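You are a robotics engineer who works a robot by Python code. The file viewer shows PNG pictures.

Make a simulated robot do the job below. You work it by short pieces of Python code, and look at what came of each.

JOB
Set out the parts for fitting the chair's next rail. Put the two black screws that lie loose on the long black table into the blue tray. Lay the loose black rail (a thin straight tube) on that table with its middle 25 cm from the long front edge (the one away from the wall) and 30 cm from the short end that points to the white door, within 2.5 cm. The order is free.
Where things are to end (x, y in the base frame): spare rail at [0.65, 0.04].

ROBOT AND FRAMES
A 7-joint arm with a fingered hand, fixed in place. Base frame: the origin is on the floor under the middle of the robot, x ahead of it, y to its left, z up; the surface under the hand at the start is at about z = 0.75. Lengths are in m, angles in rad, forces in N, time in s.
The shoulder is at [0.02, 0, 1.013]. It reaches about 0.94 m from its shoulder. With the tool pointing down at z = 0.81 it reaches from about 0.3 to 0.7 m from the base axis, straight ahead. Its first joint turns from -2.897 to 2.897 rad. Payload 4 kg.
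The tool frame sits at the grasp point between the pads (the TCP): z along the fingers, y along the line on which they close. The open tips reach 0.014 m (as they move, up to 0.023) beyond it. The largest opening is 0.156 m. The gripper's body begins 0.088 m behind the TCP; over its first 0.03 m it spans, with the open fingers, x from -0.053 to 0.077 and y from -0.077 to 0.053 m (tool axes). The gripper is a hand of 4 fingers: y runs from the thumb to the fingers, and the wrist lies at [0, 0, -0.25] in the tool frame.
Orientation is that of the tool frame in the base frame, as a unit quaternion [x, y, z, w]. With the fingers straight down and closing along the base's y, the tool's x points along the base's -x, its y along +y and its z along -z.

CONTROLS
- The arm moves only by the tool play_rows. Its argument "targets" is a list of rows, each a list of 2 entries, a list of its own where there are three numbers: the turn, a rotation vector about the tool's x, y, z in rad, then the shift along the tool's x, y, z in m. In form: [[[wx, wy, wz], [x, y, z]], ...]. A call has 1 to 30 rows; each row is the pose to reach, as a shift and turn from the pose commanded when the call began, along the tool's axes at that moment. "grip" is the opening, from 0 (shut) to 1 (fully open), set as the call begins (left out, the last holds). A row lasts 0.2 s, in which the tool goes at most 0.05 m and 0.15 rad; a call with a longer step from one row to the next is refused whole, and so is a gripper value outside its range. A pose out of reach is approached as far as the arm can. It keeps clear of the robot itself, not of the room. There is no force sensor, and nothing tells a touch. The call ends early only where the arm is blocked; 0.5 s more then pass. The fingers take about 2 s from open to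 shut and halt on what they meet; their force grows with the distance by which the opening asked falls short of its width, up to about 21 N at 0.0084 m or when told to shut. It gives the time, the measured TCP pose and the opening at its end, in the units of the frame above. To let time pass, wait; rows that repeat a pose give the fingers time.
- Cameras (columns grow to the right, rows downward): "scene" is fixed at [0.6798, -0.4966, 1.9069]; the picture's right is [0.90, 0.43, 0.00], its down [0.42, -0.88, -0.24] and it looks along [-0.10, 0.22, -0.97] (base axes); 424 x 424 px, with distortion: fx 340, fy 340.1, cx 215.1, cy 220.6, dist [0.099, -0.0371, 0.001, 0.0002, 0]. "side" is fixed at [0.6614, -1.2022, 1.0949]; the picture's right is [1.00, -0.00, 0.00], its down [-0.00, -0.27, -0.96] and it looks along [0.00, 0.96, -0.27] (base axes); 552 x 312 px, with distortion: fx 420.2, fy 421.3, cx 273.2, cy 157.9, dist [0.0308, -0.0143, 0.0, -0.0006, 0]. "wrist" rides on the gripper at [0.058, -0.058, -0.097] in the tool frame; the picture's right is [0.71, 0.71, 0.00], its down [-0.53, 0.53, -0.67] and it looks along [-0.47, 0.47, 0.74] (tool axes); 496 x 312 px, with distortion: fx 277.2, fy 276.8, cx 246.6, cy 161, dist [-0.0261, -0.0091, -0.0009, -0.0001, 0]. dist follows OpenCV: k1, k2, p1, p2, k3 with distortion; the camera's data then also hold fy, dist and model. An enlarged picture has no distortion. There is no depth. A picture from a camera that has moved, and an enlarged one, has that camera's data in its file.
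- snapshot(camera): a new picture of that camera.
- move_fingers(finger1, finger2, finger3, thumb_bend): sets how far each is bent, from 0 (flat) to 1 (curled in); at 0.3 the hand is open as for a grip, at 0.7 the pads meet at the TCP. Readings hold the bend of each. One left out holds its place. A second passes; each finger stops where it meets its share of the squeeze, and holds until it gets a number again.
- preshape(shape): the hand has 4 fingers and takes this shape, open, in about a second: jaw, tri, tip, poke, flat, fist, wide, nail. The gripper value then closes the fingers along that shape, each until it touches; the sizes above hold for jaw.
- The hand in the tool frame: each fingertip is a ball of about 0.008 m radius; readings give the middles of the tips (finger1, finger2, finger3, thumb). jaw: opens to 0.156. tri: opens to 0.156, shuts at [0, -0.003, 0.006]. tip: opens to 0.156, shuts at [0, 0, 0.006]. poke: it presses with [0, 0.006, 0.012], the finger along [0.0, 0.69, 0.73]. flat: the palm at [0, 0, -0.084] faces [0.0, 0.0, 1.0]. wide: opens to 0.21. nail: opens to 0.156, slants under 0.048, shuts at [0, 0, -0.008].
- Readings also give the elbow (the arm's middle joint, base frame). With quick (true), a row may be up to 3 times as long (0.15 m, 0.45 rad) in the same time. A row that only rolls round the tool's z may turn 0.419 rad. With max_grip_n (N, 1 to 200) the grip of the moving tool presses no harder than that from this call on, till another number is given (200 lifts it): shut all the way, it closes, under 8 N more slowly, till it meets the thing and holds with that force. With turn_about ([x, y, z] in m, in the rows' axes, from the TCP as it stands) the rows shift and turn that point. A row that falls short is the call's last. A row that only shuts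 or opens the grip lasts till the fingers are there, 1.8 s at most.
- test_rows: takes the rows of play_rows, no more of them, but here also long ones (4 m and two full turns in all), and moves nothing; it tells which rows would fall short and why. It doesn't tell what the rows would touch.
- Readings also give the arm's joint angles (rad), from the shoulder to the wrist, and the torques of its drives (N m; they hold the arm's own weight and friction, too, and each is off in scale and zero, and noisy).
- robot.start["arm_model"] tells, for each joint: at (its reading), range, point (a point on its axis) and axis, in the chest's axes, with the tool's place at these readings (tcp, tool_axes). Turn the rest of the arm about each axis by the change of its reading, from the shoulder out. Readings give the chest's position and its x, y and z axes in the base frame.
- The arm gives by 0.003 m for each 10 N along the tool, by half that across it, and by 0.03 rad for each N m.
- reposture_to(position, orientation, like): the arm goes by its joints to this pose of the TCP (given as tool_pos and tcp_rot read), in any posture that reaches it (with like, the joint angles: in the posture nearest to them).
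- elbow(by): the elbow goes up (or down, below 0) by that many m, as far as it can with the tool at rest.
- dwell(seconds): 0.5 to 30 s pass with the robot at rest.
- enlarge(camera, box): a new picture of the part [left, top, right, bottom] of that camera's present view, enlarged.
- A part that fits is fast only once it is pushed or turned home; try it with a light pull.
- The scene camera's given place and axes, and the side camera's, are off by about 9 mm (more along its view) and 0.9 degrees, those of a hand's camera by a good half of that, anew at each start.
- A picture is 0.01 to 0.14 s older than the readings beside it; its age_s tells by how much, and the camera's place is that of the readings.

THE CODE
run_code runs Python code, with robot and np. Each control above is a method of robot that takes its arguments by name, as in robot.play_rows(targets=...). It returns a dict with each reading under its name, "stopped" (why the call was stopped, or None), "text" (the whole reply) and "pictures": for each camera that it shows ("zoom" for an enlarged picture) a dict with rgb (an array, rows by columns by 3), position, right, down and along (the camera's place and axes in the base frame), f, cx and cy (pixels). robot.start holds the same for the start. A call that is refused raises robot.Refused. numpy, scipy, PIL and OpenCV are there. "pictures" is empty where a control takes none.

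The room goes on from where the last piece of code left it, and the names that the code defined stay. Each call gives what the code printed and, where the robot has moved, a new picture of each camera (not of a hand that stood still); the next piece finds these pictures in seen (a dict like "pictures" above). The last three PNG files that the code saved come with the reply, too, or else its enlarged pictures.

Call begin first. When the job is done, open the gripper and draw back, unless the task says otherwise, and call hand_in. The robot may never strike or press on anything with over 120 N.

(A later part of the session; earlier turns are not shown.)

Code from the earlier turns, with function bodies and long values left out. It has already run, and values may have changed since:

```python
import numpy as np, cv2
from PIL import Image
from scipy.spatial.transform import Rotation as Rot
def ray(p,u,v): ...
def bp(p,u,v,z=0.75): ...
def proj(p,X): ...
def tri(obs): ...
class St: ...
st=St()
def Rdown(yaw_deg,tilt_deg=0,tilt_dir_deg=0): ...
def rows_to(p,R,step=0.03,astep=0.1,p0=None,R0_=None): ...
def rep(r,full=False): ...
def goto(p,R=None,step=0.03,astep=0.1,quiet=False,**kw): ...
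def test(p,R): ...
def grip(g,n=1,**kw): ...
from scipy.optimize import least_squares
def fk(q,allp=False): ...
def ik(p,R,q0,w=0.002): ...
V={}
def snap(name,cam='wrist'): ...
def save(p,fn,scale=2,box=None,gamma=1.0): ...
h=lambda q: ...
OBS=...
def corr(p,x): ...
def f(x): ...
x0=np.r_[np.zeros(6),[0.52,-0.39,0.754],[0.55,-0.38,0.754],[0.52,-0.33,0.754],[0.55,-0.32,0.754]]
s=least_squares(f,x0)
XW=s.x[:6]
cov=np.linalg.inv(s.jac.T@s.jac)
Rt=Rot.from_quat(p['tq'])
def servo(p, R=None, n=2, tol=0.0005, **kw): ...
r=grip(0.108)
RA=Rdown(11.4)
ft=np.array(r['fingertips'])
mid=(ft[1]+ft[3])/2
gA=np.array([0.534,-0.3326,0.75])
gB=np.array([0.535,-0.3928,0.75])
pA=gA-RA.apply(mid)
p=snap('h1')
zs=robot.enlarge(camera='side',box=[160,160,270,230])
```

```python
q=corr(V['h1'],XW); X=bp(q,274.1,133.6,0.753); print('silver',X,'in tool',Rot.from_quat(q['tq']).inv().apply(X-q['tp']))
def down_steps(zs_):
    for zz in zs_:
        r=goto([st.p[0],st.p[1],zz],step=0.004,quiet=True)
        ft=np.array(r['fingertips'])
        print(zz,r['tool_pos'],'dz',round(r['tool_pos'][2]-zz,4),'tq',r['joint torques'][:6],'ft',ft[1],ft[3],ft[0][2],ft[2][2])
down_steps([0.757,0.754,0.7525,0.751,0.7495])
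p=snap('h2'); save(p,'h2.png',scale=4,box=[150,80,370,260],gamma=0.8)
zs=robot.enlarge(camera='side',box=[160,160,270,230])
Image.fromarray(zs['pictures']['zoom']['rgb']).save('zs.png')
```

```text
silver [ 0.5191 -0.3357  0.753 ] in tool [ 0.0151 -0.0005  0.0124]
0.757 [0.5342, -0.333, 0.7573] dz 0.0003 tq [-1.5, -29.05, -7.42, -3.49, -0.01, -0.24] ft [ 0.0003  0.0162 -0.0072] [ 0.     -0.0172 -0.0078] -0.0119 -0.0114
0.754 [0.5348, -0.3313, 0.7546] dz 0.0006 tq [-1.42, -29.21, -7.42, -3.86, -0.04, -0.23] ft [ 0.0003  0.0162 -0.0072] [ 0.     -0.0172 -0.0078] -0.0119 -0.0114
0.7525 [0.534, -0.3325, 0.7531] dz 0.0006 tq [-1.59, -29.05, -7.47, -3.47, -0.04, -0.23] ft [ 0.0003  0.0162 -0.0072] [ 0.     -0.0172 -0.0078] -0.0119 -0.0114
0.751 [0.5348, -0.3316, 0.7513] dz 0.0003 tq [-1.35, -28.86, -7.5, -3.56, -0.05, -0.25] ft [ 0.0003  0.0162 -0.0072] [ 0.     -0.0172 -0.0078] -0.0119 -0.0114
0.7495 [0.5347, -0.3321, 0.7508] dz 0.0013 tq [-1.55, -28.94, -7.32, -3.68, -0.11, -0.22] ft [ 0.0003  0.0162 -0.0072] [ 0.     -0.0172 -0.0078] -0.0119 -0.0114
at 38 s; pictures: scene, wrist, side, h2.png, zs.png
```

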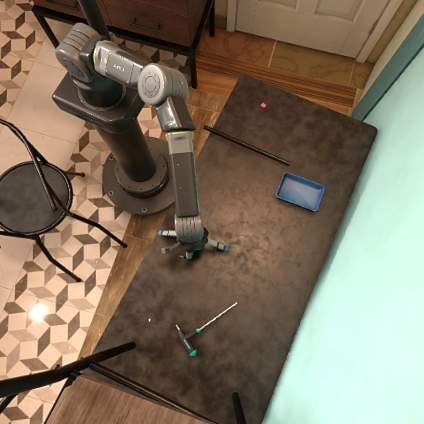

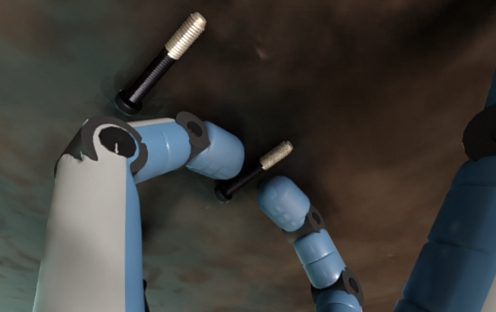

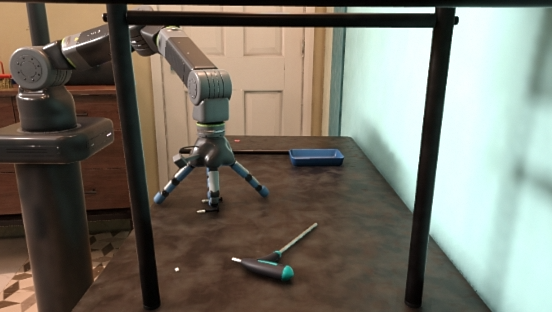

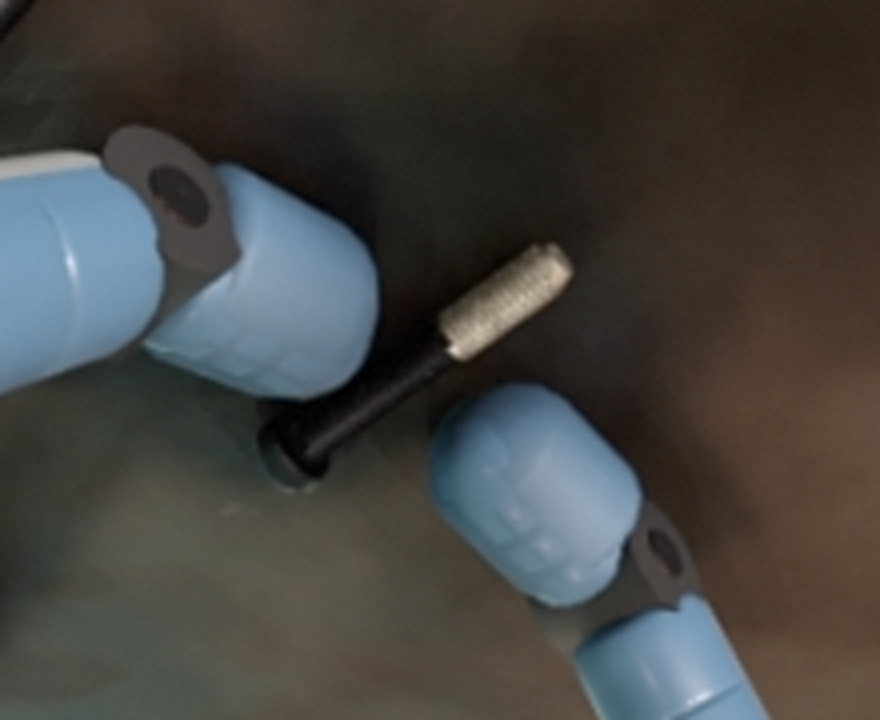

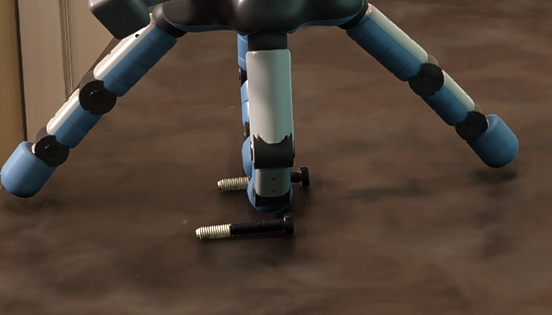

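```python
down_steps([0.7485])
```

```text
0.7485 [0.5347, -0.3321, 0.7507] dz 0.0022 tq [-1.54, -27.79, -7.05, -3.33, -0.09, -0.2] ft [ 0.0003  0.0162 -0.0072] [ 0.     -0.0172 -0.0078] -0.0119 -0.0114
at 38 s; pictures: scene, wrist, side
```

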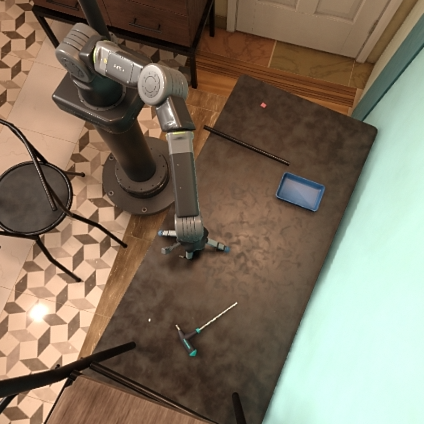

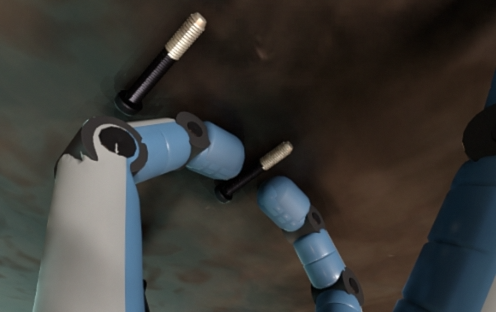

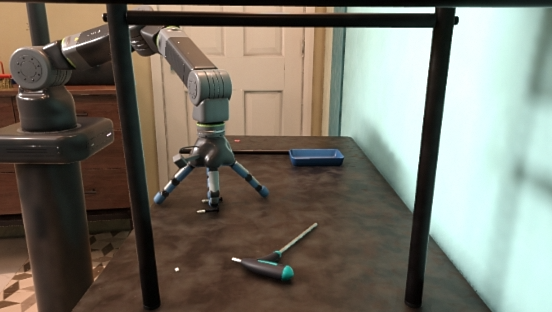

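```python
r=grip(0.0,max_grip_n=5)
r=grip(0.0,n=3)
p=snap('h3'); save(p,'h3.png',scale=4,box=[150,80,370,260],gamma=0.8)
```

```text
t 39.1 pos [0.5348, -0.3323, 0.7509] err [ 0.0008 -0.0002  0.0024] rerr [-0.002  0.002  0.003] w 0.0015 stopped None
[[0.114, 0.0001, -0.0119], [0.0, 0.0094, -0.008], [-0.1136, -0.0001, -0.0114], [0.0001, -0.0084, -0.0084]] [0.04, 0.74, 0.04, 0.64]
t 40.0 pos [0.5333, -0.3321, 0.75] err [-0.0007 -0.      0.0015] rerr [-0.002  0.002  0.005] w 0.0013 stopped None
[[0.1076, 0.0002, -0.0041], [0.0004, 0.0075, -0.0086], [-0.1091, -0.0005, -0.006], [0.0002, -0.0071, -0.0088]] [0.1, 0.75, 0.09, 0.64]
at 40 s; pictures: scene, wrist, side, h3.png
```

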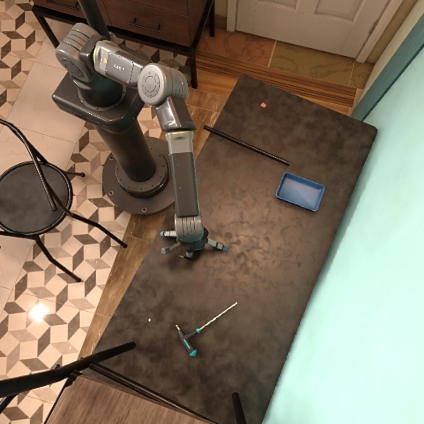

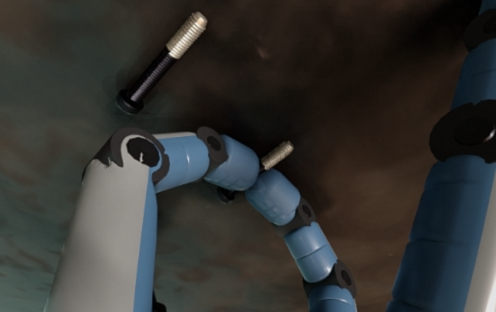

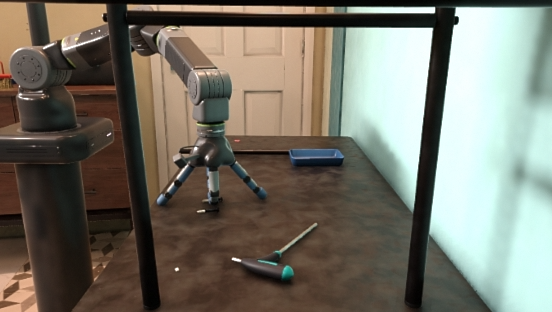

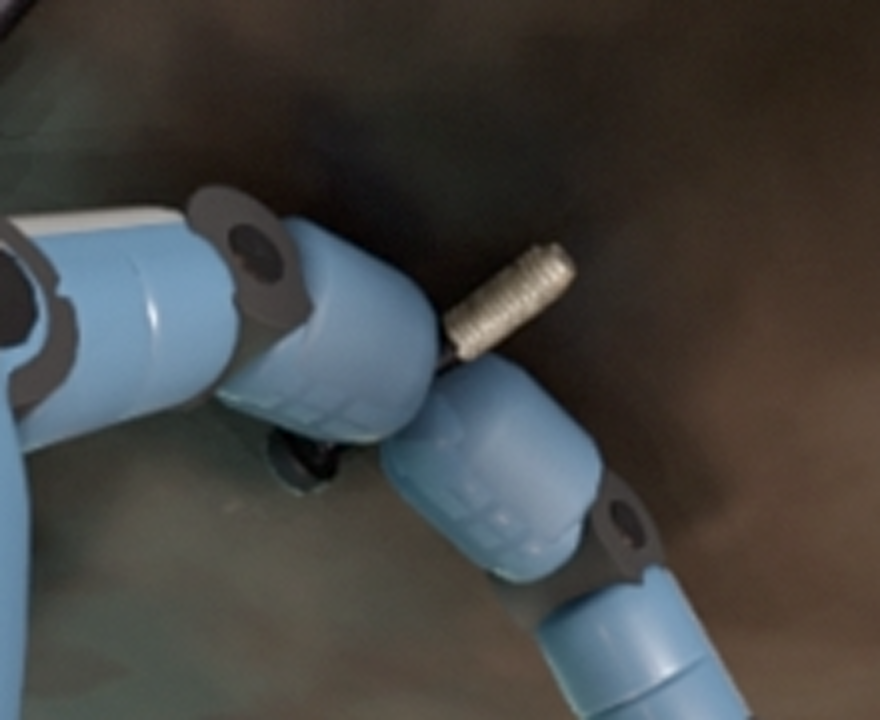

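```python
r=goto(st.p+[0,0,0.024],step=0.008); print(r['fingertips'],r['bend'])
p=snap('h4'); save(p,'h4.png',scale=4,box=[150,80,370,260],gamma=0.8)
zs=robot.enlarge(camera='side',box=[160,160,270,230])
Image.fromarray(zs['pictures']['zoom']['rgb']).save('zs.png')
```

```text
t 41.0 pos [0.5348, -0.3327, 0.7721] err [ 0.0008 -0.0006 -0.0004] rerr [-0.     0.004  0.003] w 0.0005 stopped None
[[0.1011, 0.0004, 0.0004], [0.0, 0.0075, -0.0085], [-0.1012, 0.0003, -0.0011], [0.0002, -0.0071, -0.0088]] [0.16, 0.75, 0.15, 0.88]
at 41 s; pictures: scene, wrist, side, h4.png, zs.png
```

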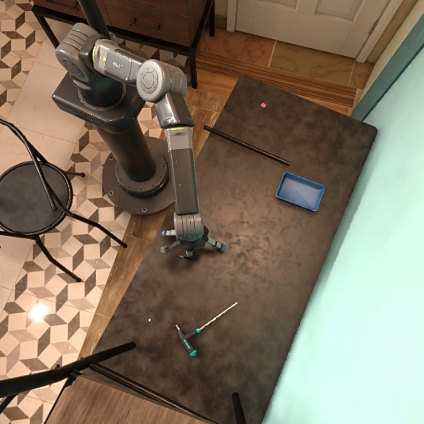

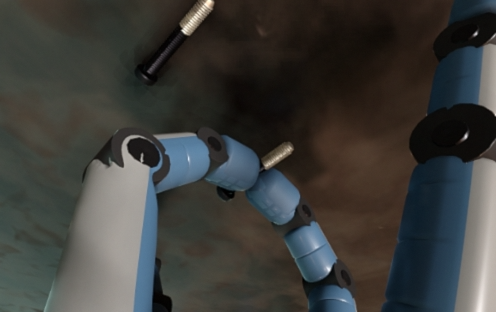

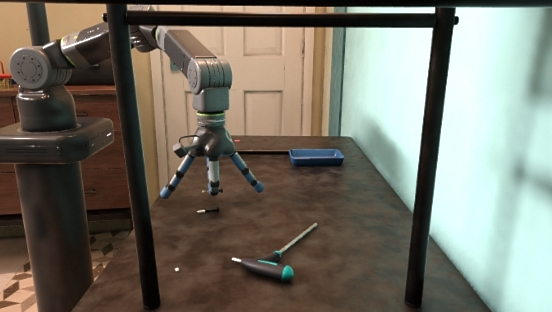

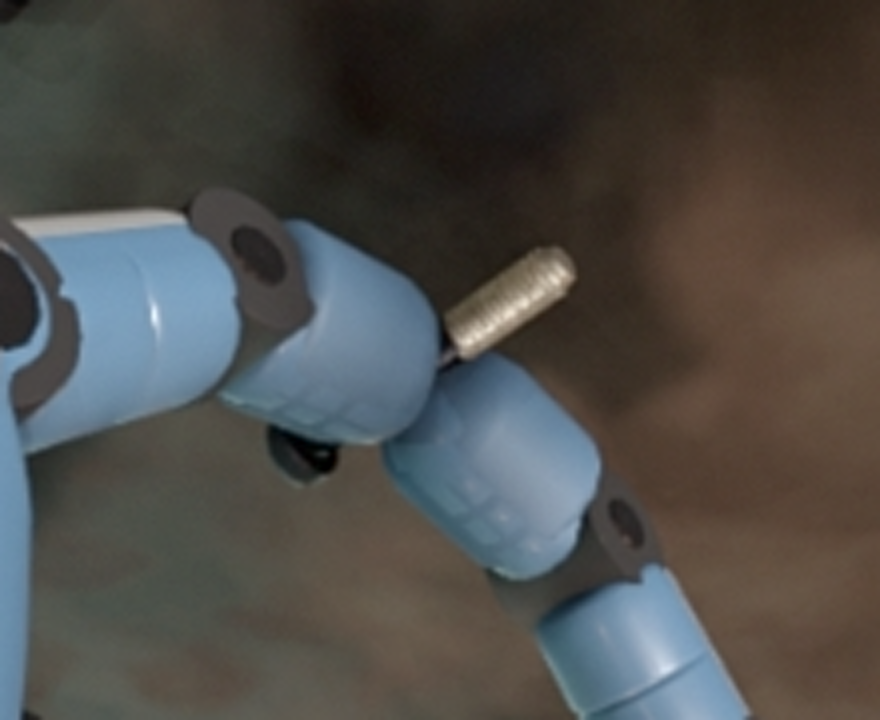

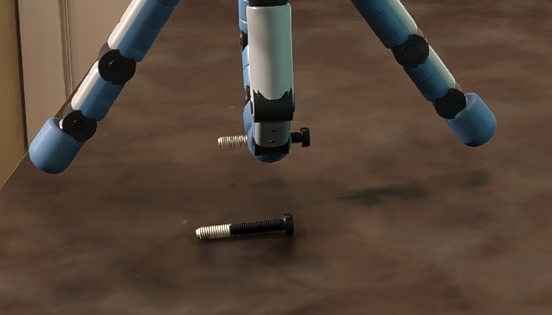

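```python
r=goto(st.p+[0,0,0.032],step=0.008); print(r['fingertips'],r['bend'])
r=goto([0.64,-0.17,0.82],Rdown(11,0,0),step=0.015,astep=0.06); print(r['fingertips'],r['bend'])
p=snap('t1'); save(p,'t1.png',gamma=0.8)
test([0.77,-0.02,0.83],Rdown(90,18,0)); test([0.77,-0.02,0.755],Rdown(90,18,0)); test([0.76,-0.02,0.755],Rdown(90,12,0))
```

```text
t 42.3 pos [0.5344, -0.3324, 0.8055] err [ 0.0004 -0.0003  0.001 ] rerr [-0.002  0.002  0.005] w 0.0005 stopped None
[[0.1011, 0.0004, 0.0004], [0.0, 0.0075, -0.0085], [-0.1012, 0.0003, -0.0011], [0.0002, -0.0071, -0.0088]] [0.16, 0.75, 0.15, 0.88]
t 45.3 pos [0.6407, -0.1699, 0.8202] err [0.0007 0.0001 0.0002] rerr [-0.002 -0.004  0.   ] w 0.0002 stopped None
[[0.1011, 0.0004, 0.0004], [0.0, 0.0075, -0.0085], [-0.1012, 0.0003, -0.0011], [0.0002, -0.0071, -0.0088]] [0.16, 0.75, 0.15, 0.88]
[0.77, -0.02, 0.83] every row is in reach
fingertips at the last pose, as now bent (base frame): [[0.77, -0.121, 0.83], [0.76, -0.02, 0.835], [0.77, 0.082, 0.831], [0.774, -0.02, 0.84]]
[0.77, -0.02, 0.755] every row is in reach
fingertips at the last pose, as now bent (base frame): [[0.77, -0.121, 0.755], [0.76, -0.02, 0.76], [0.77, 0.082, 0.756], [0.774, -0.02, 0.765]]
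[0.76, -0.02, 0.755] every row is in reach
fingertips at the last pose, as now bent (base frame): [[0.76, -0.121, 0.755], [0.751, -0.02, 0.761], [0.76, 0.082, 0.756], [0.765, -0.02, 0.764]]
at 45 s; pictures: scene, wrist, side, t1.png
```

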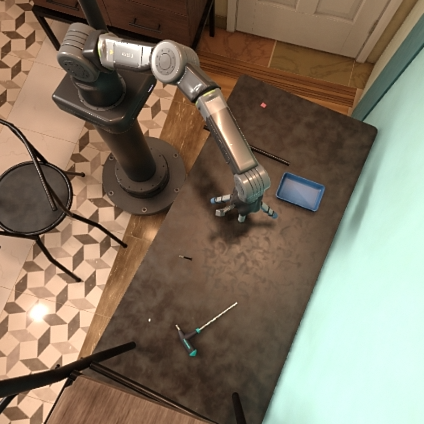

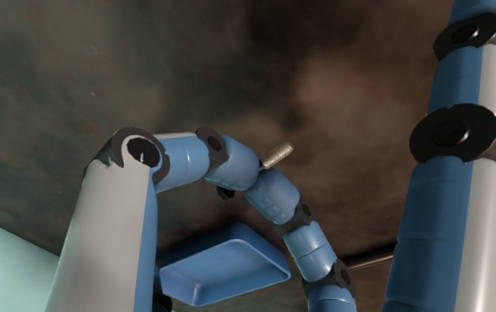

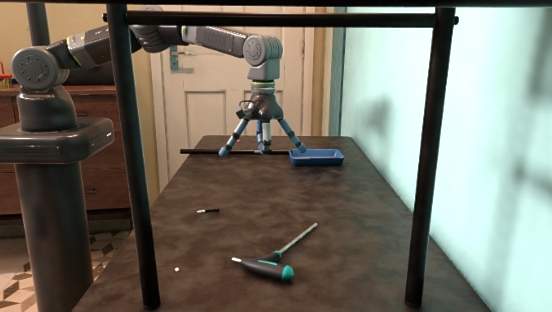

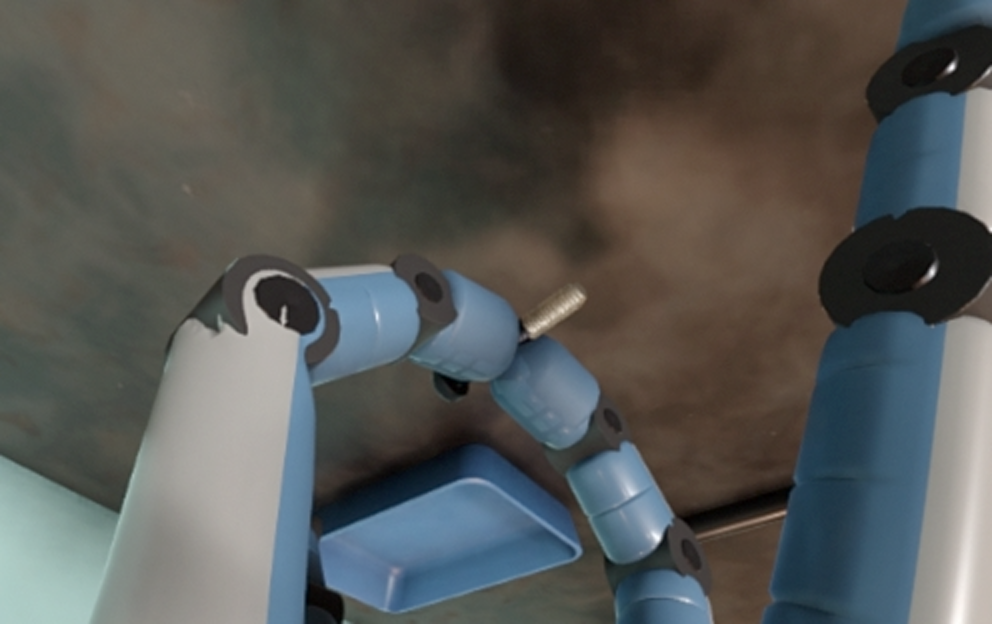

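```python
q=corr(V['t1'],XW)
for zz in (0.775,0.78): print(zz,[bp(q,*h(uv),zz) for uv in [(473,478),(582,550),(392,613),(316,540)]])
print('foot',bp(q,*h((478,443)),0.75))
qh=corr(V['high'],XW)
print([tri([(q,*h(a)),(qh,*b)]) for a,b in [((473,478),(184,168)),((582,550),(231,196)),((392,613),(187,229)),((316,540),(144,210))]])
RT=Rdown(90,15,0)
r=goto([0.70,-0.09,0.83],Rdown(50,8,0),step=0.015,astep=0.07)
r=goto([0.768,-0.02,0.82],RT,step=0.015,astep=0.07); print(r['fingertips'],r['bend'],r['joint angles'])
p=snap('t2'); save(p,'t2.png',gamma=0.8)
zs=robot.enlarge(camera='side',box=[250,100,380,185])
Image.fromarray(zs['pictures']['zoom']['rgb']).save('zs.png')
```

```text
0.775 [array([ 0.7212, -0.0662,  0.775 ]), array([0.7103, 0.0222, 0.775 ]), array([0.852 , 0.0337, 0.775 ]), array([ 0.8242, -0.0623,  0.775 ])]
0.78 [array([ 0.7168, -0.0724,  0.78  ]), array([0.7063, 0.0129, 0.78  ]), array([0.843 , 0.0239, 0.78  ]), array([ 0.8162, -0.0686,  0.78  ])]
foot [ 0.7239 -0.0592  0.75  ]
[(array([ 0.7161, -0.0717,  0.7784]), [np.float64(0.0015709585974811335), np.float64(0.001570958597480798)]), (array([0.714 , 0.03  , 0.7711]), [np.float64(0.00041108498285583853), np.float64(0.0004110849828556495)]), (array([0.8524, 0.0374, 0.7717]), [np.float64(0.0030133120535786265), np.float64(0.003013312053578826)]), (array([ 0.8378, -0.0586,  0.7765]), [np.float64(0.009019717088091222), np.float64(0.009019717088091269)])]
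t 47.7 pos [0.6998, -0.0905, 0.8311] err [-0.0002 -0.0005  0.0011] rerr [ 0.001 -0.004 -0.001] w 0.0002 stopped None
t 50.5 pos [0.767, -0.0198, 0.8205] err [-0.001   0.0002  0.0005] rerr [-0.     0.001  0.003] w 0.0002 stopped None
[[0.1011, 0.0004, 0.0004], [0.0, 0.0075, -0.0085], [-0.1012, 0.0003, -0.0011], [0.0002, -0.0071, -0.0088]] [0.16, 0.75, 0.15, 0.88] [-0.183, 1.302, -0.836, 0.543, -2.279, -1.208, -0.23]
at 50 s; pictures: scene, wrist, side, t2.png, zs.png
```

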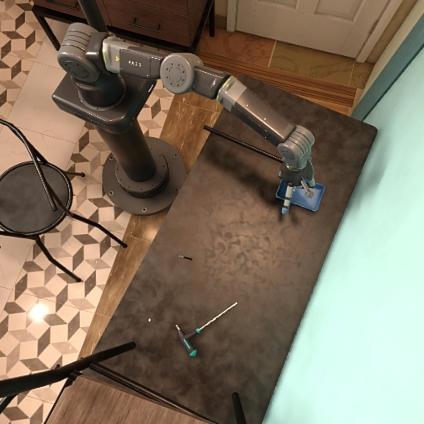

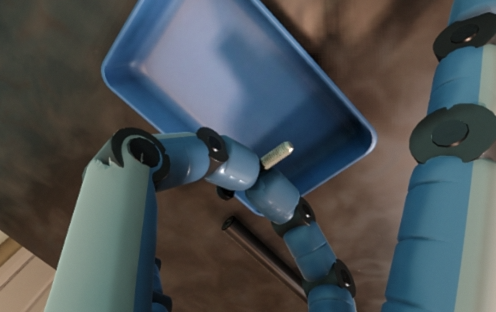

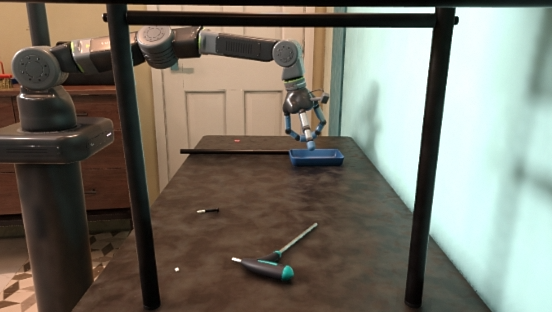

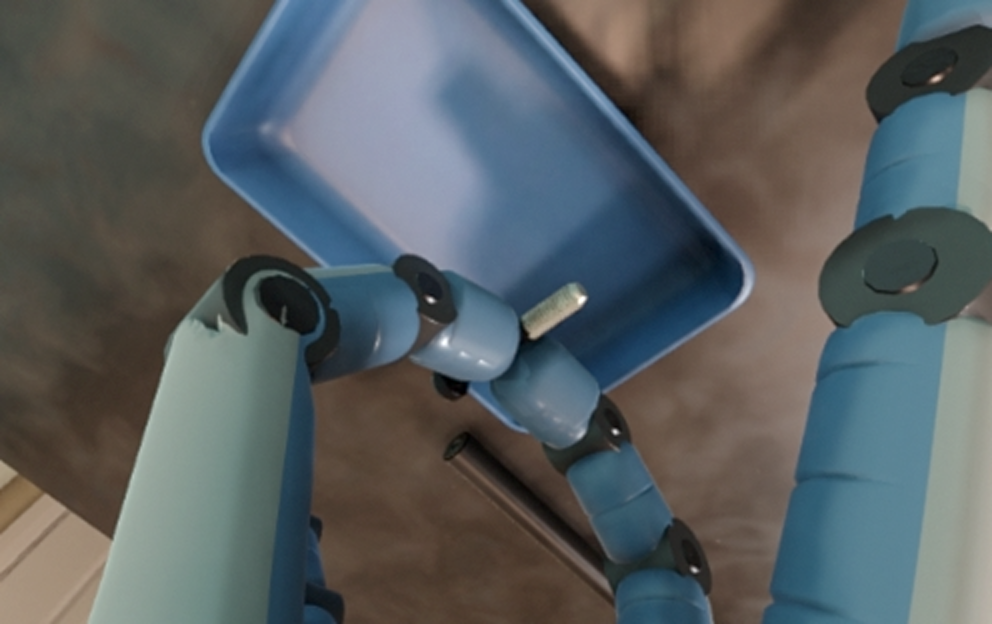

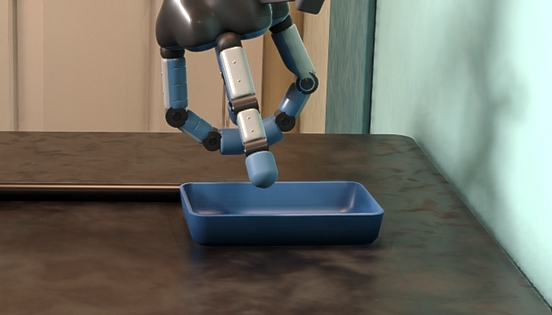

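```python
q2=corr(V['t2'],XW)
print([bp(q2,*h(uv),0.775) for uv in [(754,275),(520,432),(203,143)]])
print(tri([(q2,*h((752,275))),(q,*h((473,478)))]), tri([(q2,*h((204,143))),(q,*h((392,612)))]))
print('rail end',bp(q2,*h((458,447)),0.758))
RT1=Rdown(93,22,0)
test([0.798,-0.017,0.80],RT1); test([0.798,-0.017,0.762],RT1)
r=goto([0.798,-0.017,0.805],RT1,step=0.01,astep=0.05)
r=goto([0.798,-0.017,0.775],RT1,step=0.008); print(r['fingertips'],r['bend'],r['joint angles'])
zs=robot.enlarge(camera='side',box=[265,110,365,175])
Image.fromarray(zs['pictures']['zoom']['rgb']).save('zs.png')
zc=robot.enlarge(camera='scene',box=[260,150,340,230])
Image.fromarray(zc['pictures']['zoom']['rgb']).save('zc.png')
```

```text
[array([ 0.7217, -0.0693,  0.775 ]), array([0.7157, 0.0282, 0.775 ]), array([0.8603, 0.0345, 0.775 ])]
(array([ 0.7213, -0.068 ,  0.7753]), [np.float64(0.0011913792631851772), np.float64(0.0011913792631852162)]) (array([0.8609, 0.0402, 0.7695]), [np.float64(0.00209835061282531), np.float64(0.0020983506128254095)])
rail end [0.7149 0.0682 0.758 ]
[0.798, -0.017, 0.8] every row is in reach
fingertips at the last pose, as now bent (base frame): [[0.803, -0.118, 0.802], [0.788, -0.017, 0.804], [0.793, 0.085, 0.799], [0.802, -0.017, 0.81]]
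[0.798, -0.017, 0.762] every row is in reach
fingertips at the last pose, as now bent (base frame): [[0.803, -0.118, 0.764], [0.788, -0.017, 0.766], [0.793, 0.085, 0.761], [0.802, -0.017, 0.772]]
t 51.7 pos [0.7975, -0.0176, 0.8046] err [-0.0005 -0.0006 -0.0004] rerr [-0.003 -0.002 -0.001] w 0.0002 stopped None
t 52.9 pos [0.7978, -0.0155, 0.7756] err [-0.0002  0.0015  0.0006] rerr [-0.004 -0.003 -0.003] w 0.0002 stopped None
[[0.1011, 0.0004, 0.0004], [0.0, 0.0075, -0.0085], [-0.1012, 0.0003, -0.0011], [0.0002, -0.0071, -0.0088]] [0.16, 0.75, 0.15, 0.88] [-0.19, 1.374, -0.817, 0.56, -2.232, -1.002, -0.302]
at 53 s; pictures: scene, wrist, side, zs.png, zc.png
```

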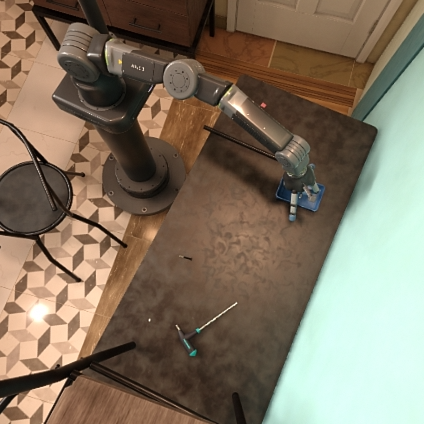

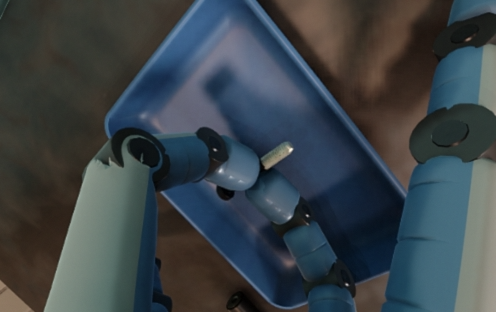

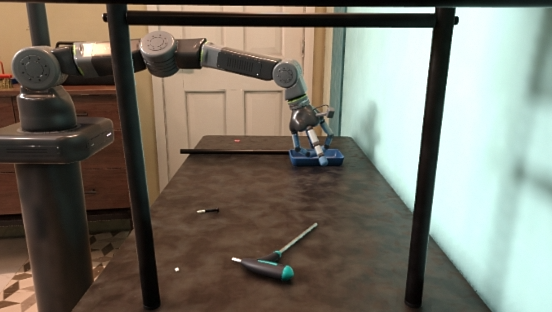

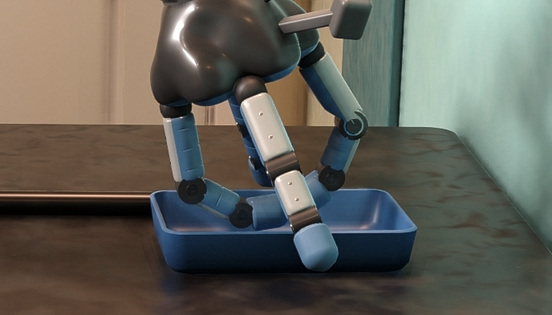

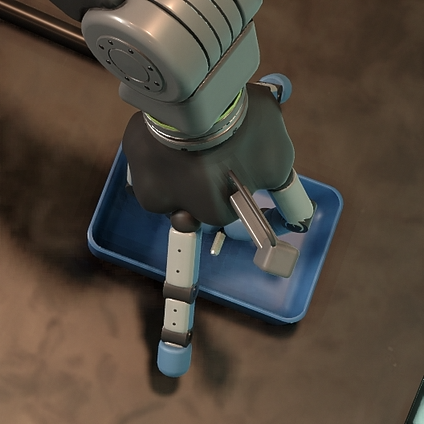

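```python
down_steps([0.768,0.764,0.7615])
zs=robot.enlarge(camera='side',box=[265,110,365,175])
Image.fromarray(zs['pictures']['zoom']['rgb']).save('zs.png')
```

```text
0.768 [0.7974, -0.0167, 0.7692] dz 0.0012 tq [-1.51, -34.74, -4.15, -4.69, 0.09, 0.09] ft [ 0.      0.0075 -0.0085] [ 0.0002 -0.0071 -0.0088] 0.0004 -0.0011
0.764 [0.7977, -0.0163, 0.7645] dz 0.0005 tq [-1.54, -34.65, -4.02, -4.7, 0.12, 0.08] ft [ 0.      0.0075 -0.0085] [ 0.0002 -0.0071 -0.0088] 0.0004 -0.0011
0.7615 [0.7983, -0.0169, 0.7611] dz -0.0004 tq [-1.38, -34.56, -4.13, -4.66, 0.1, 0.12] ft [ 0.      0.0075 -0.0085] [ 0.0002 -0.0071 -0.0088] 0.0004 -0.0011
at 55 s; pictures: scene, wrist, side, zs.png
```

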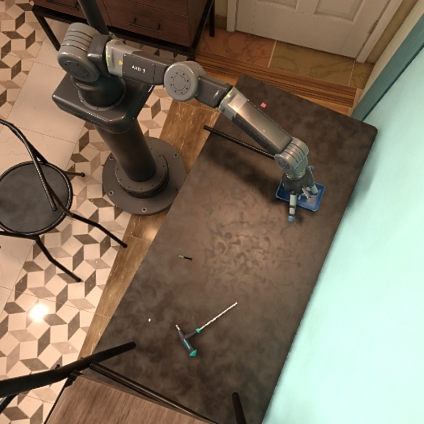

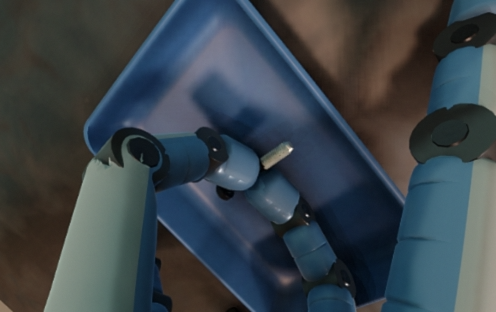

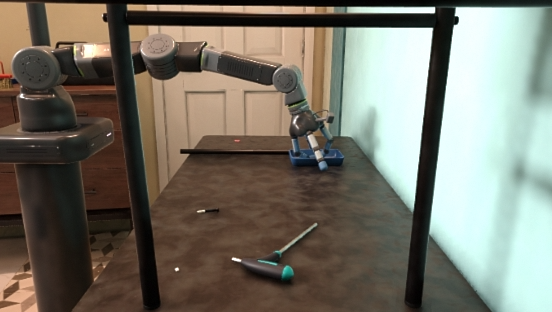

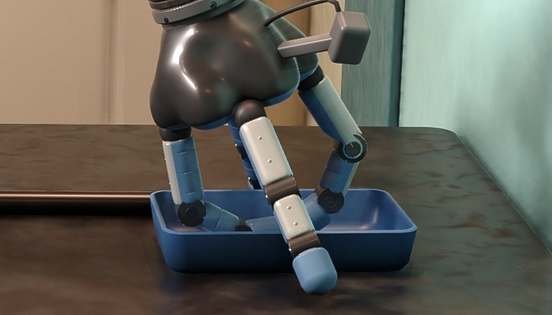

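```python
r=grip(0.09,n=3)
p=snap('r1'); save(p,'r1.png',gamma=0.8)
r=goto(st.p+[0,0,0.02],step=0.006)
r=goto(st.p+[-0.01,0,0.04],step=0.012)
p=snap('r2'); save(p,'r2.png',gamma=0.8)
```

```text
t 56.5 pos [0.7978, -0.0164, 0.7631] err [-0.0002  0.0006  0.0016] rerr [-0.003 -0.002  0.   ] w 0.0161 stopped None
[[0.1128, -0.0005, -0.0096], [0.0002, 0.0157, -0.0081], [-0.1094, 0.0005, -0.0064], [0.0001, -0.0153, -0.008]] [0.04, 0.72, 0.09, 0.6]
t 57.8 pos [0.7978, -0.0162, 0.7813] err [-0.0002  0.0008 -0.0002] rerr [-0.003 -0.002 -0.001] w 0.0142 stopped None
t 59.1 pos [0.7874, -0.0172, 0.8209] err [-0.0006 -0.0002 -0.0006] rerr [-0.004 -0.003 -0.003] w 0.0142 stopped None
at 59 s; pictures: scene, wrist, side, r1.png, r2.png
```

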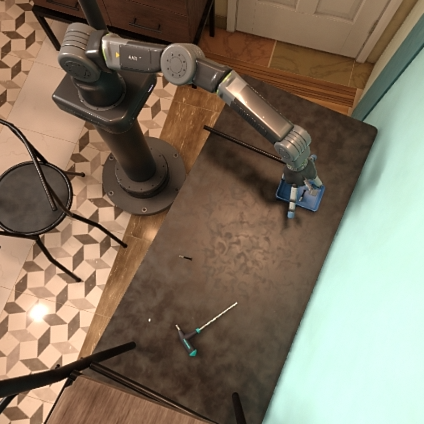

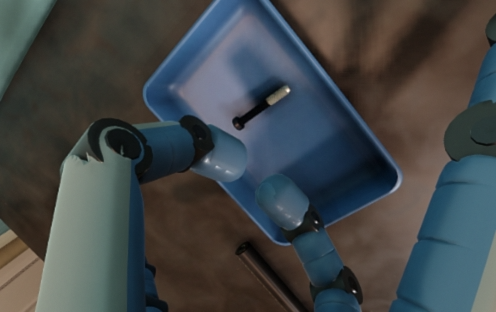

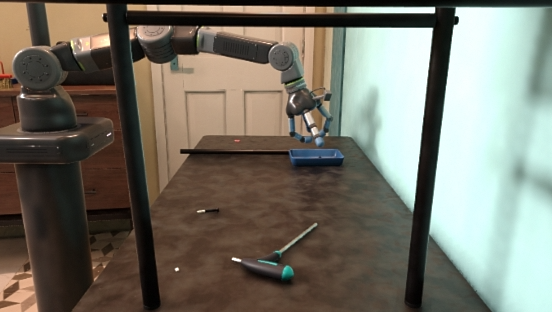

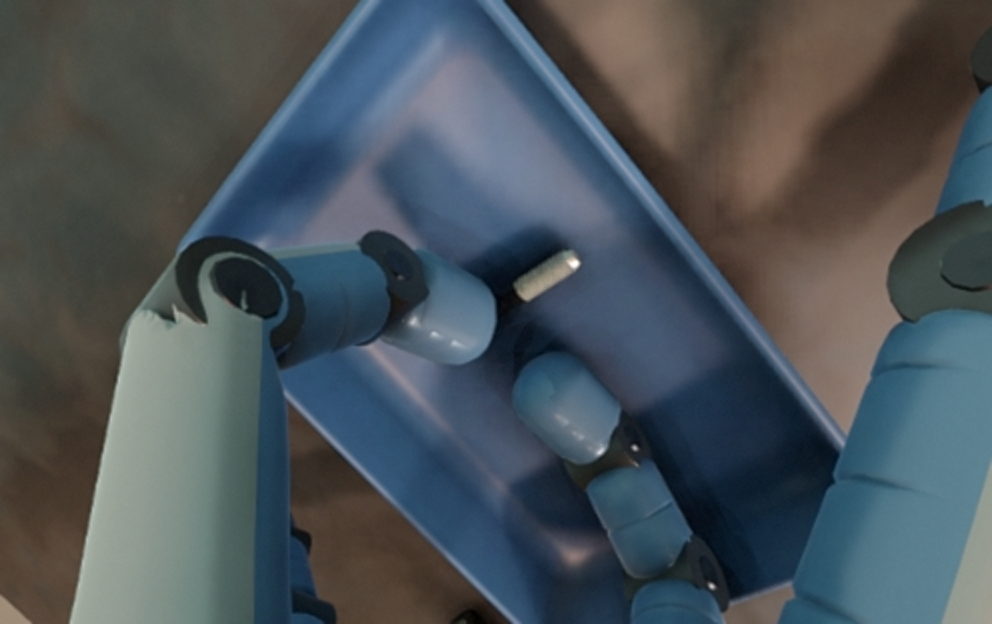

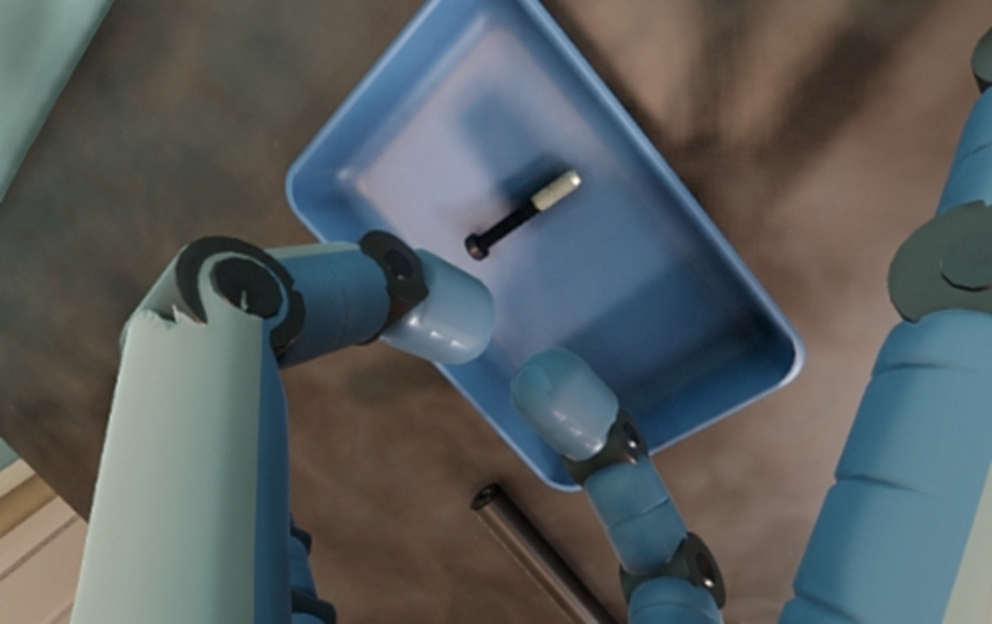

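```python
q3=corr(V['r2'],XW); print('screw A in tray',bp(q3,*h((556,191)),0.756),bp(q3,*h((476,246)),0.757))
goto([0.70,-0.10,0.85],Rdown(55,8,0),step=0.03)
RB=Rdown(11.2)
r=goto([0.535,-0.3928,0.82],RB,step=0.03,grip=0.108)
r=grip(0.108)
ft=np.array(r['fingertips']); mid=(ft[1]+ft[3])/2; mid[2]=0; mid[0]=0
pB=gB-RB.apply(mid)
goto(pB+[0,0,0.015],RB,step=0.012)
servo(pB+[0,0,0.015])
p=snap('h1'); save(p,'h1.png',scale=4,box=[150,80,370,260],gamma=0.8)
```

```text
screw A in tray [ 0.8041 -0.0332  0.756 ] [0.8054 0.0006 0.757 ]
t 61.1 pos [0.7013, -0.1003, 0.8495] err [ 0.0013 -0.0003 -0.0005] rerr [ 0.004 -0.003  0.002] w 0.0142 stopped None
t 64.0 pos [0.5356, -0.3929, 0.8206] err [ 0.0006 -0.0001  0.0006] rerr [0.002 0.    0.001] w 0.0167 stopped None
t 64.3 pos [0.5356, -0.3929, 0.8206] err [ 0.0006 -0.0001  0.0006] rerr [0.    0.    0.001] w 0.0167 stopped None
[[0.1128, -0.0005, -0.0096], [0.0003, 0.0162, -0.0083], [-0.1075, 0.0, -0.0065], [0.0005, -0.0181, -0.0071]] [0.03, 0.71, 0.09, 0.59]
t 65.8 pos [0.5355, -0.392, 0.7649] err [ 0.0007 -0.0001 -0.0001] rerr [ 0.    -0.     0.001] w 0.0167 stopped None
servo [0.5336, -0.3913, 0.7654] cmd [ 0.5334 -0.3916  0.7653]
at 67 s; pictures: scene, wrist, side, h1.png
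```

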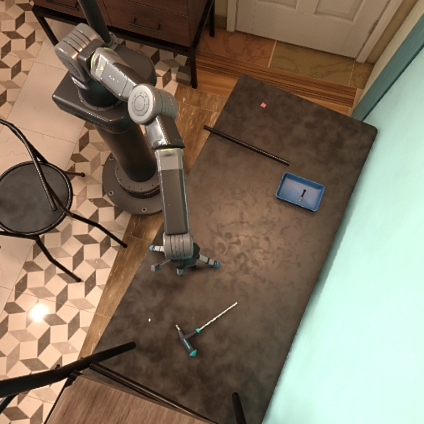

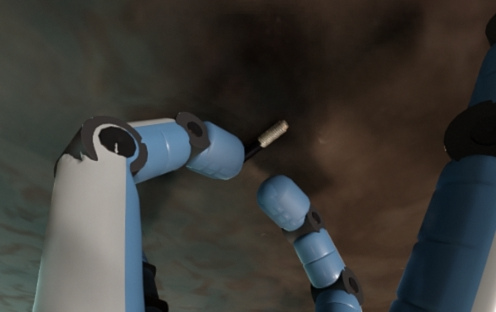

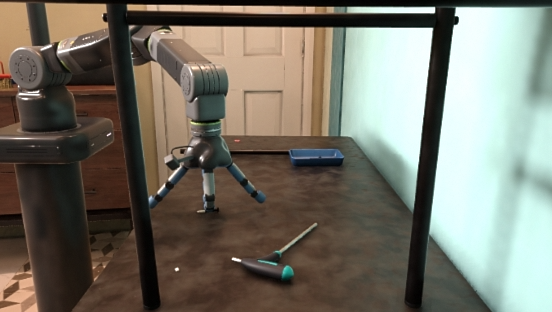

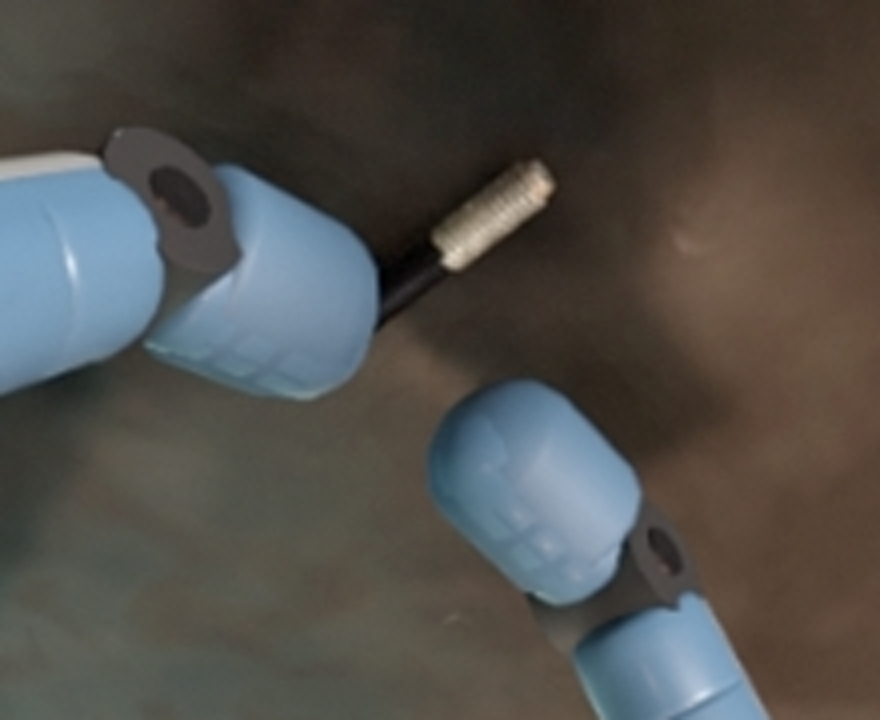

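```python
st_xy=np.array([0.5342,-0.392])
goto([st_xy[0],st_xy[1],0.757],step=0.004)
down_steps([0.753,0.7505,0.7485])
p=snap('h2'); save(p,'h2.png',scale=4,box=[150,80,370,260],gamma=0.8)
```

```text
t 67.9 pos [0.5343, -0.3923, 0.7571] err [ 0.0001 -0.0003  0.0001] rerr [-0.002 -0.     0.001] w 0.0167 stopped None
0.753 [0.5353, -0.3921, 0.7532] dz 0.0002 tq [-1.35, -31.35, -6.81, -3.71, -0.02, -0.22] ft [ 0.0003  0.0162 -0.0083] [ 0.0005 -0.0181 -0.0071] -0.0096 -0.0065
0.7505 [0.5353, -0.3924, 0.7502] dz -0.0003 tq [-1.95, -31.63, -6.54, -3.39, -0.11, -0.24] ft [ 0.0003  0.0162 -0.0083] [ 0.0005 -0.0181 -0.0071] -0.0096 -0.0061
0.7485 [0.5345, -0.3928, 0.7491] dz 0.0006 tq [-1.53, -29.4, -6.27, -3.44, -0.11, -0.16] ft [ 0.0003  0.0162 -0.0083] [ 0.0005 -0.0181 -0.0071] -0.0096 -0.0087
at 70 s; pictures: scene, wrist, side, h2.png
```

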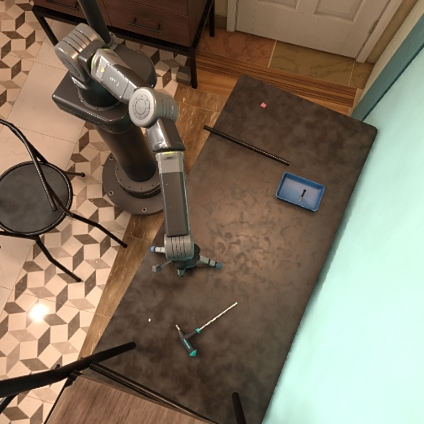

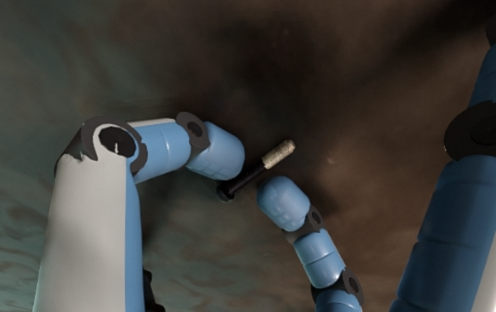

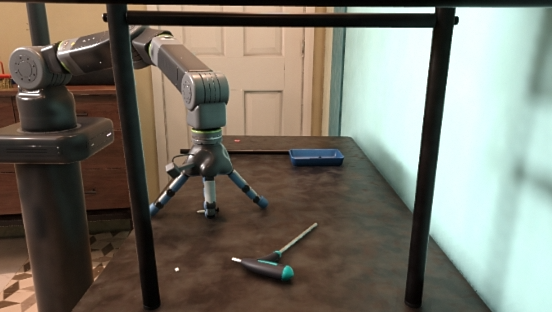

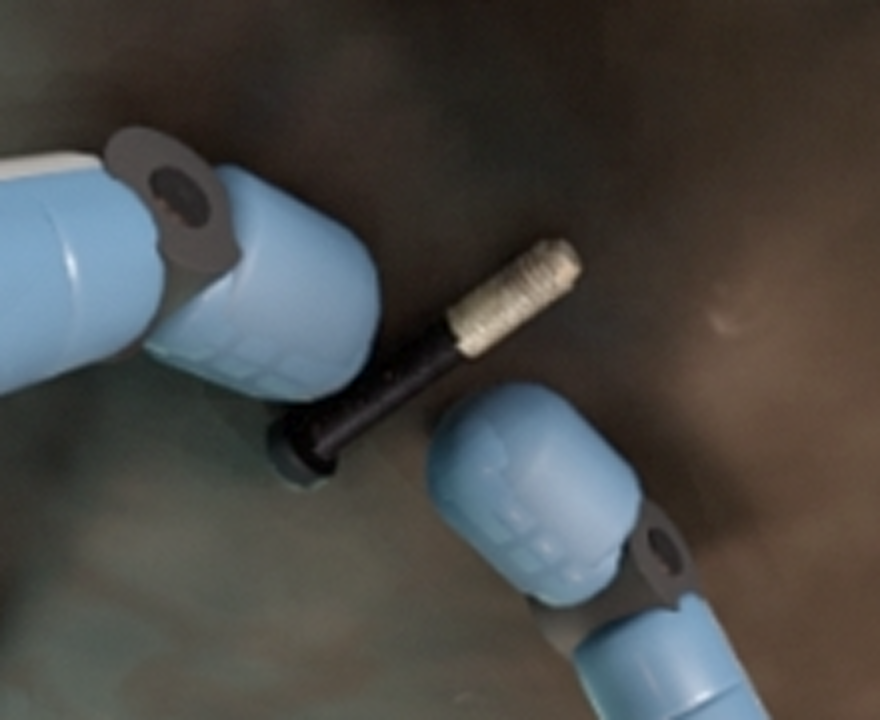

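```python
r=grip(0.0,max_grip_n=5)
r=grip(0.0,n=2)
r=goto(st.p+[0,0,0.024],step=0.008); print(r['fingertips'],r['bend'])
p=snap('h4'); save(p,'h4.png',scale=4,box=[150,80,370,260],gamma=0.8)
zs=robot.enlarge(camera='side',box=[160,165,270,235])
Image.fromarray(zs['pictures']['zoom']['rgb']).save('zs.png')
```

```text
t 70.5 pos [0.5346, -0.393, 0.7495] err [ 0.0004 -0.001   0.001 ] rerr [-0.004 -0.     0.001] w 0.0017 stopped None
[[0.1128, -0.0005, -0.0096], [-0.0004, 0.0089, -0.0073], [-0.1116, 0.0003, -0.0087], [-0.0001, -0.0088, -0.0076]] [0.03, 0.74, 0.06, 0.63]
t 71.5 pos [0.5355, -0.3914, 0.7515] err [0.0013 0.0006 0.003 ] rerr [-0.002  0.004  0.001] w 0.0002 stopped None
[[0.1062, -0.0004, -0.0041], [0.0003, 0.0089, -0.0077], [-0.1077, -0.0004, -0.0052], [0.0003, -0.0076, -0.0074]] [0.11, 0.75, 0.1, 0.64]
t 72.5 pos [0.5346, -0.3928, 0.7712] err [ 0.0004 -0.0008 -0.0013] rerr [-0.002 -0.     0.001] w 0.0001 stopped None
[[0.0994, 0.0002, 0.0005], [0.0003, 0.0089, -0.0077], [-0.1032, 0.0003, -0.0019], [0.0003, -0.0076, -0.0074]] [0.17, 0.75, 0.14, 0.88]
at 73 s; pictures: scene, wrist, side, h4.png, zs.png
```

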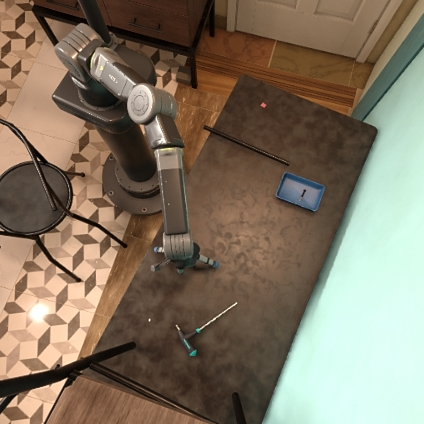

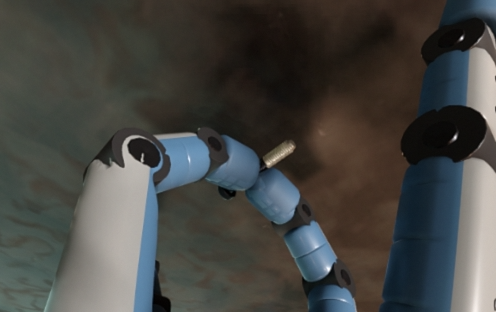

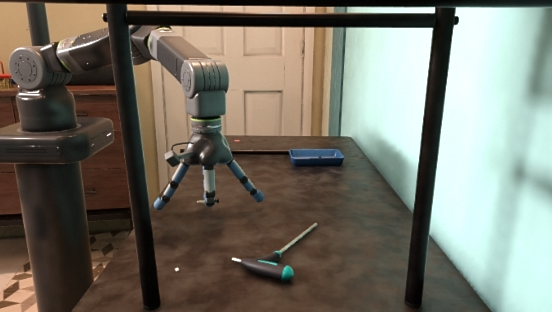

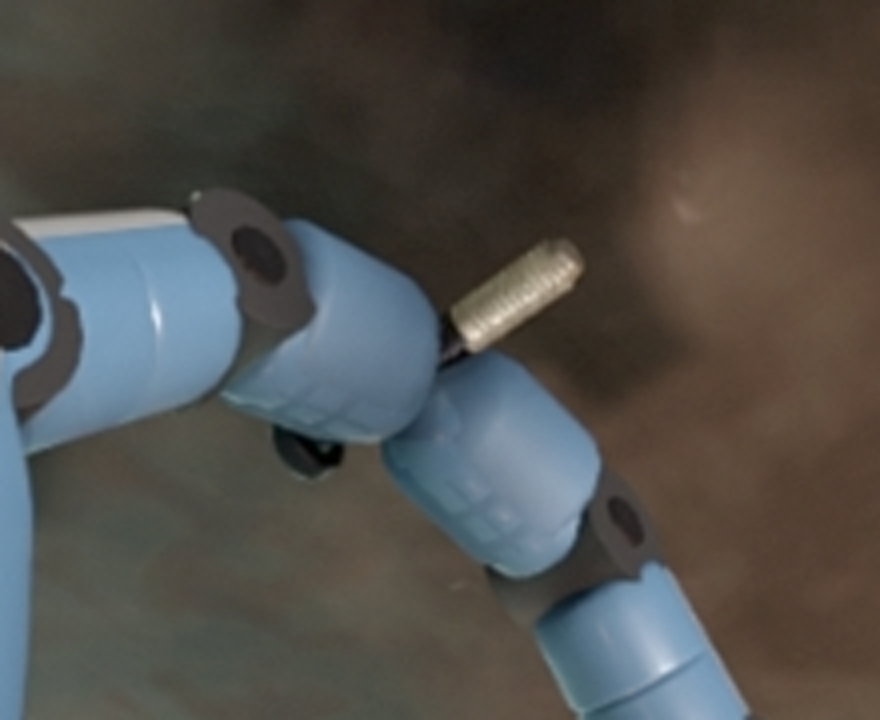

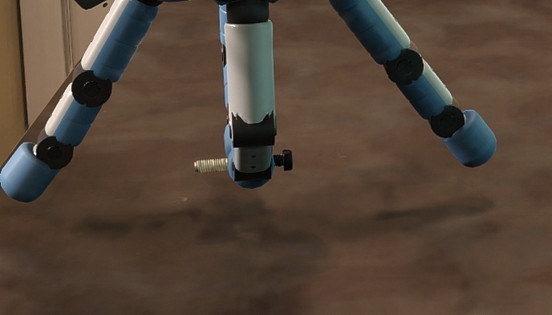

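```python
goto(st.p+[0,0,0.032],step=0.008)
goto([0.64,-0.17,0.82],Rdown(20,0,0),step=0.015,astep=0.06)
goto([0.70,-0.09,0.83],Rdown(55,8,0),step=0.015,astep=0.07)
RT2=Rdown(93,20.5,0)
goto([0.793,-0.019,0.815],RT2,step=0.015,astep=0.07)
r=goto([0.793,-0.019,0.775],RT2,step=0.008); print(r['fingertips'],r['bend'],r['joint angles'])
zs=robot.enlarge(camera='side',box=[265,110,365,175])
Image.fromarray(zs['pictures']['zoom']['rgb']).save('zs.png')
p=snap('r1'); save(p,'r1.png',gamma=0.8)
```

```text
t 73.9 pos [0.5356, -0.3911, 0.8051] err [0.0014 0.0009 0.0006] rerr [-0.002 -0.     0.001] w 0.0001 stopped None
t 77.7 pos [0.6393, -0.1701, 0.8212] err [-0.0007 -0.0001  0.0012] rerr [-0.005  0.003  0.001] w 0.0001 stopped None
t 80.0 pos [0.7012, -0.0913, 0.8309] err [ 0.0012 -0.0013  0.0009] rerr [ 0.003  0.001 -0.004] w 0.0001 stopped None
t 82.5 pos [0.793, -0.0177, 0.8157] err [-0.      0.0013  0.0007] rerr [ 0.004 -0.003 -0.001] w 0.0002 stopped None
t 83.9 pos [0.7927, -0.02, 0.7739] err [-0.0003 -0.001  -0.0011] rerr [ 0.004 -0.003 -0.001] w 0.0003 stopped None
[[0.0994, 0.0002, 0.0005], [-0.0009, 0.0071, -0.0071], [-0.1032, 0.0003, -0.0019], [0.0, -0.0075, -0.0078]] [0.18, 0.75, 0.14, 0.64] [-0.176, 1.379, -0.812, 0.541, -2.241, -1.037, -0.297]
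at 84 s; pictures: scene, wrist, side, zs.png, r1.png
```

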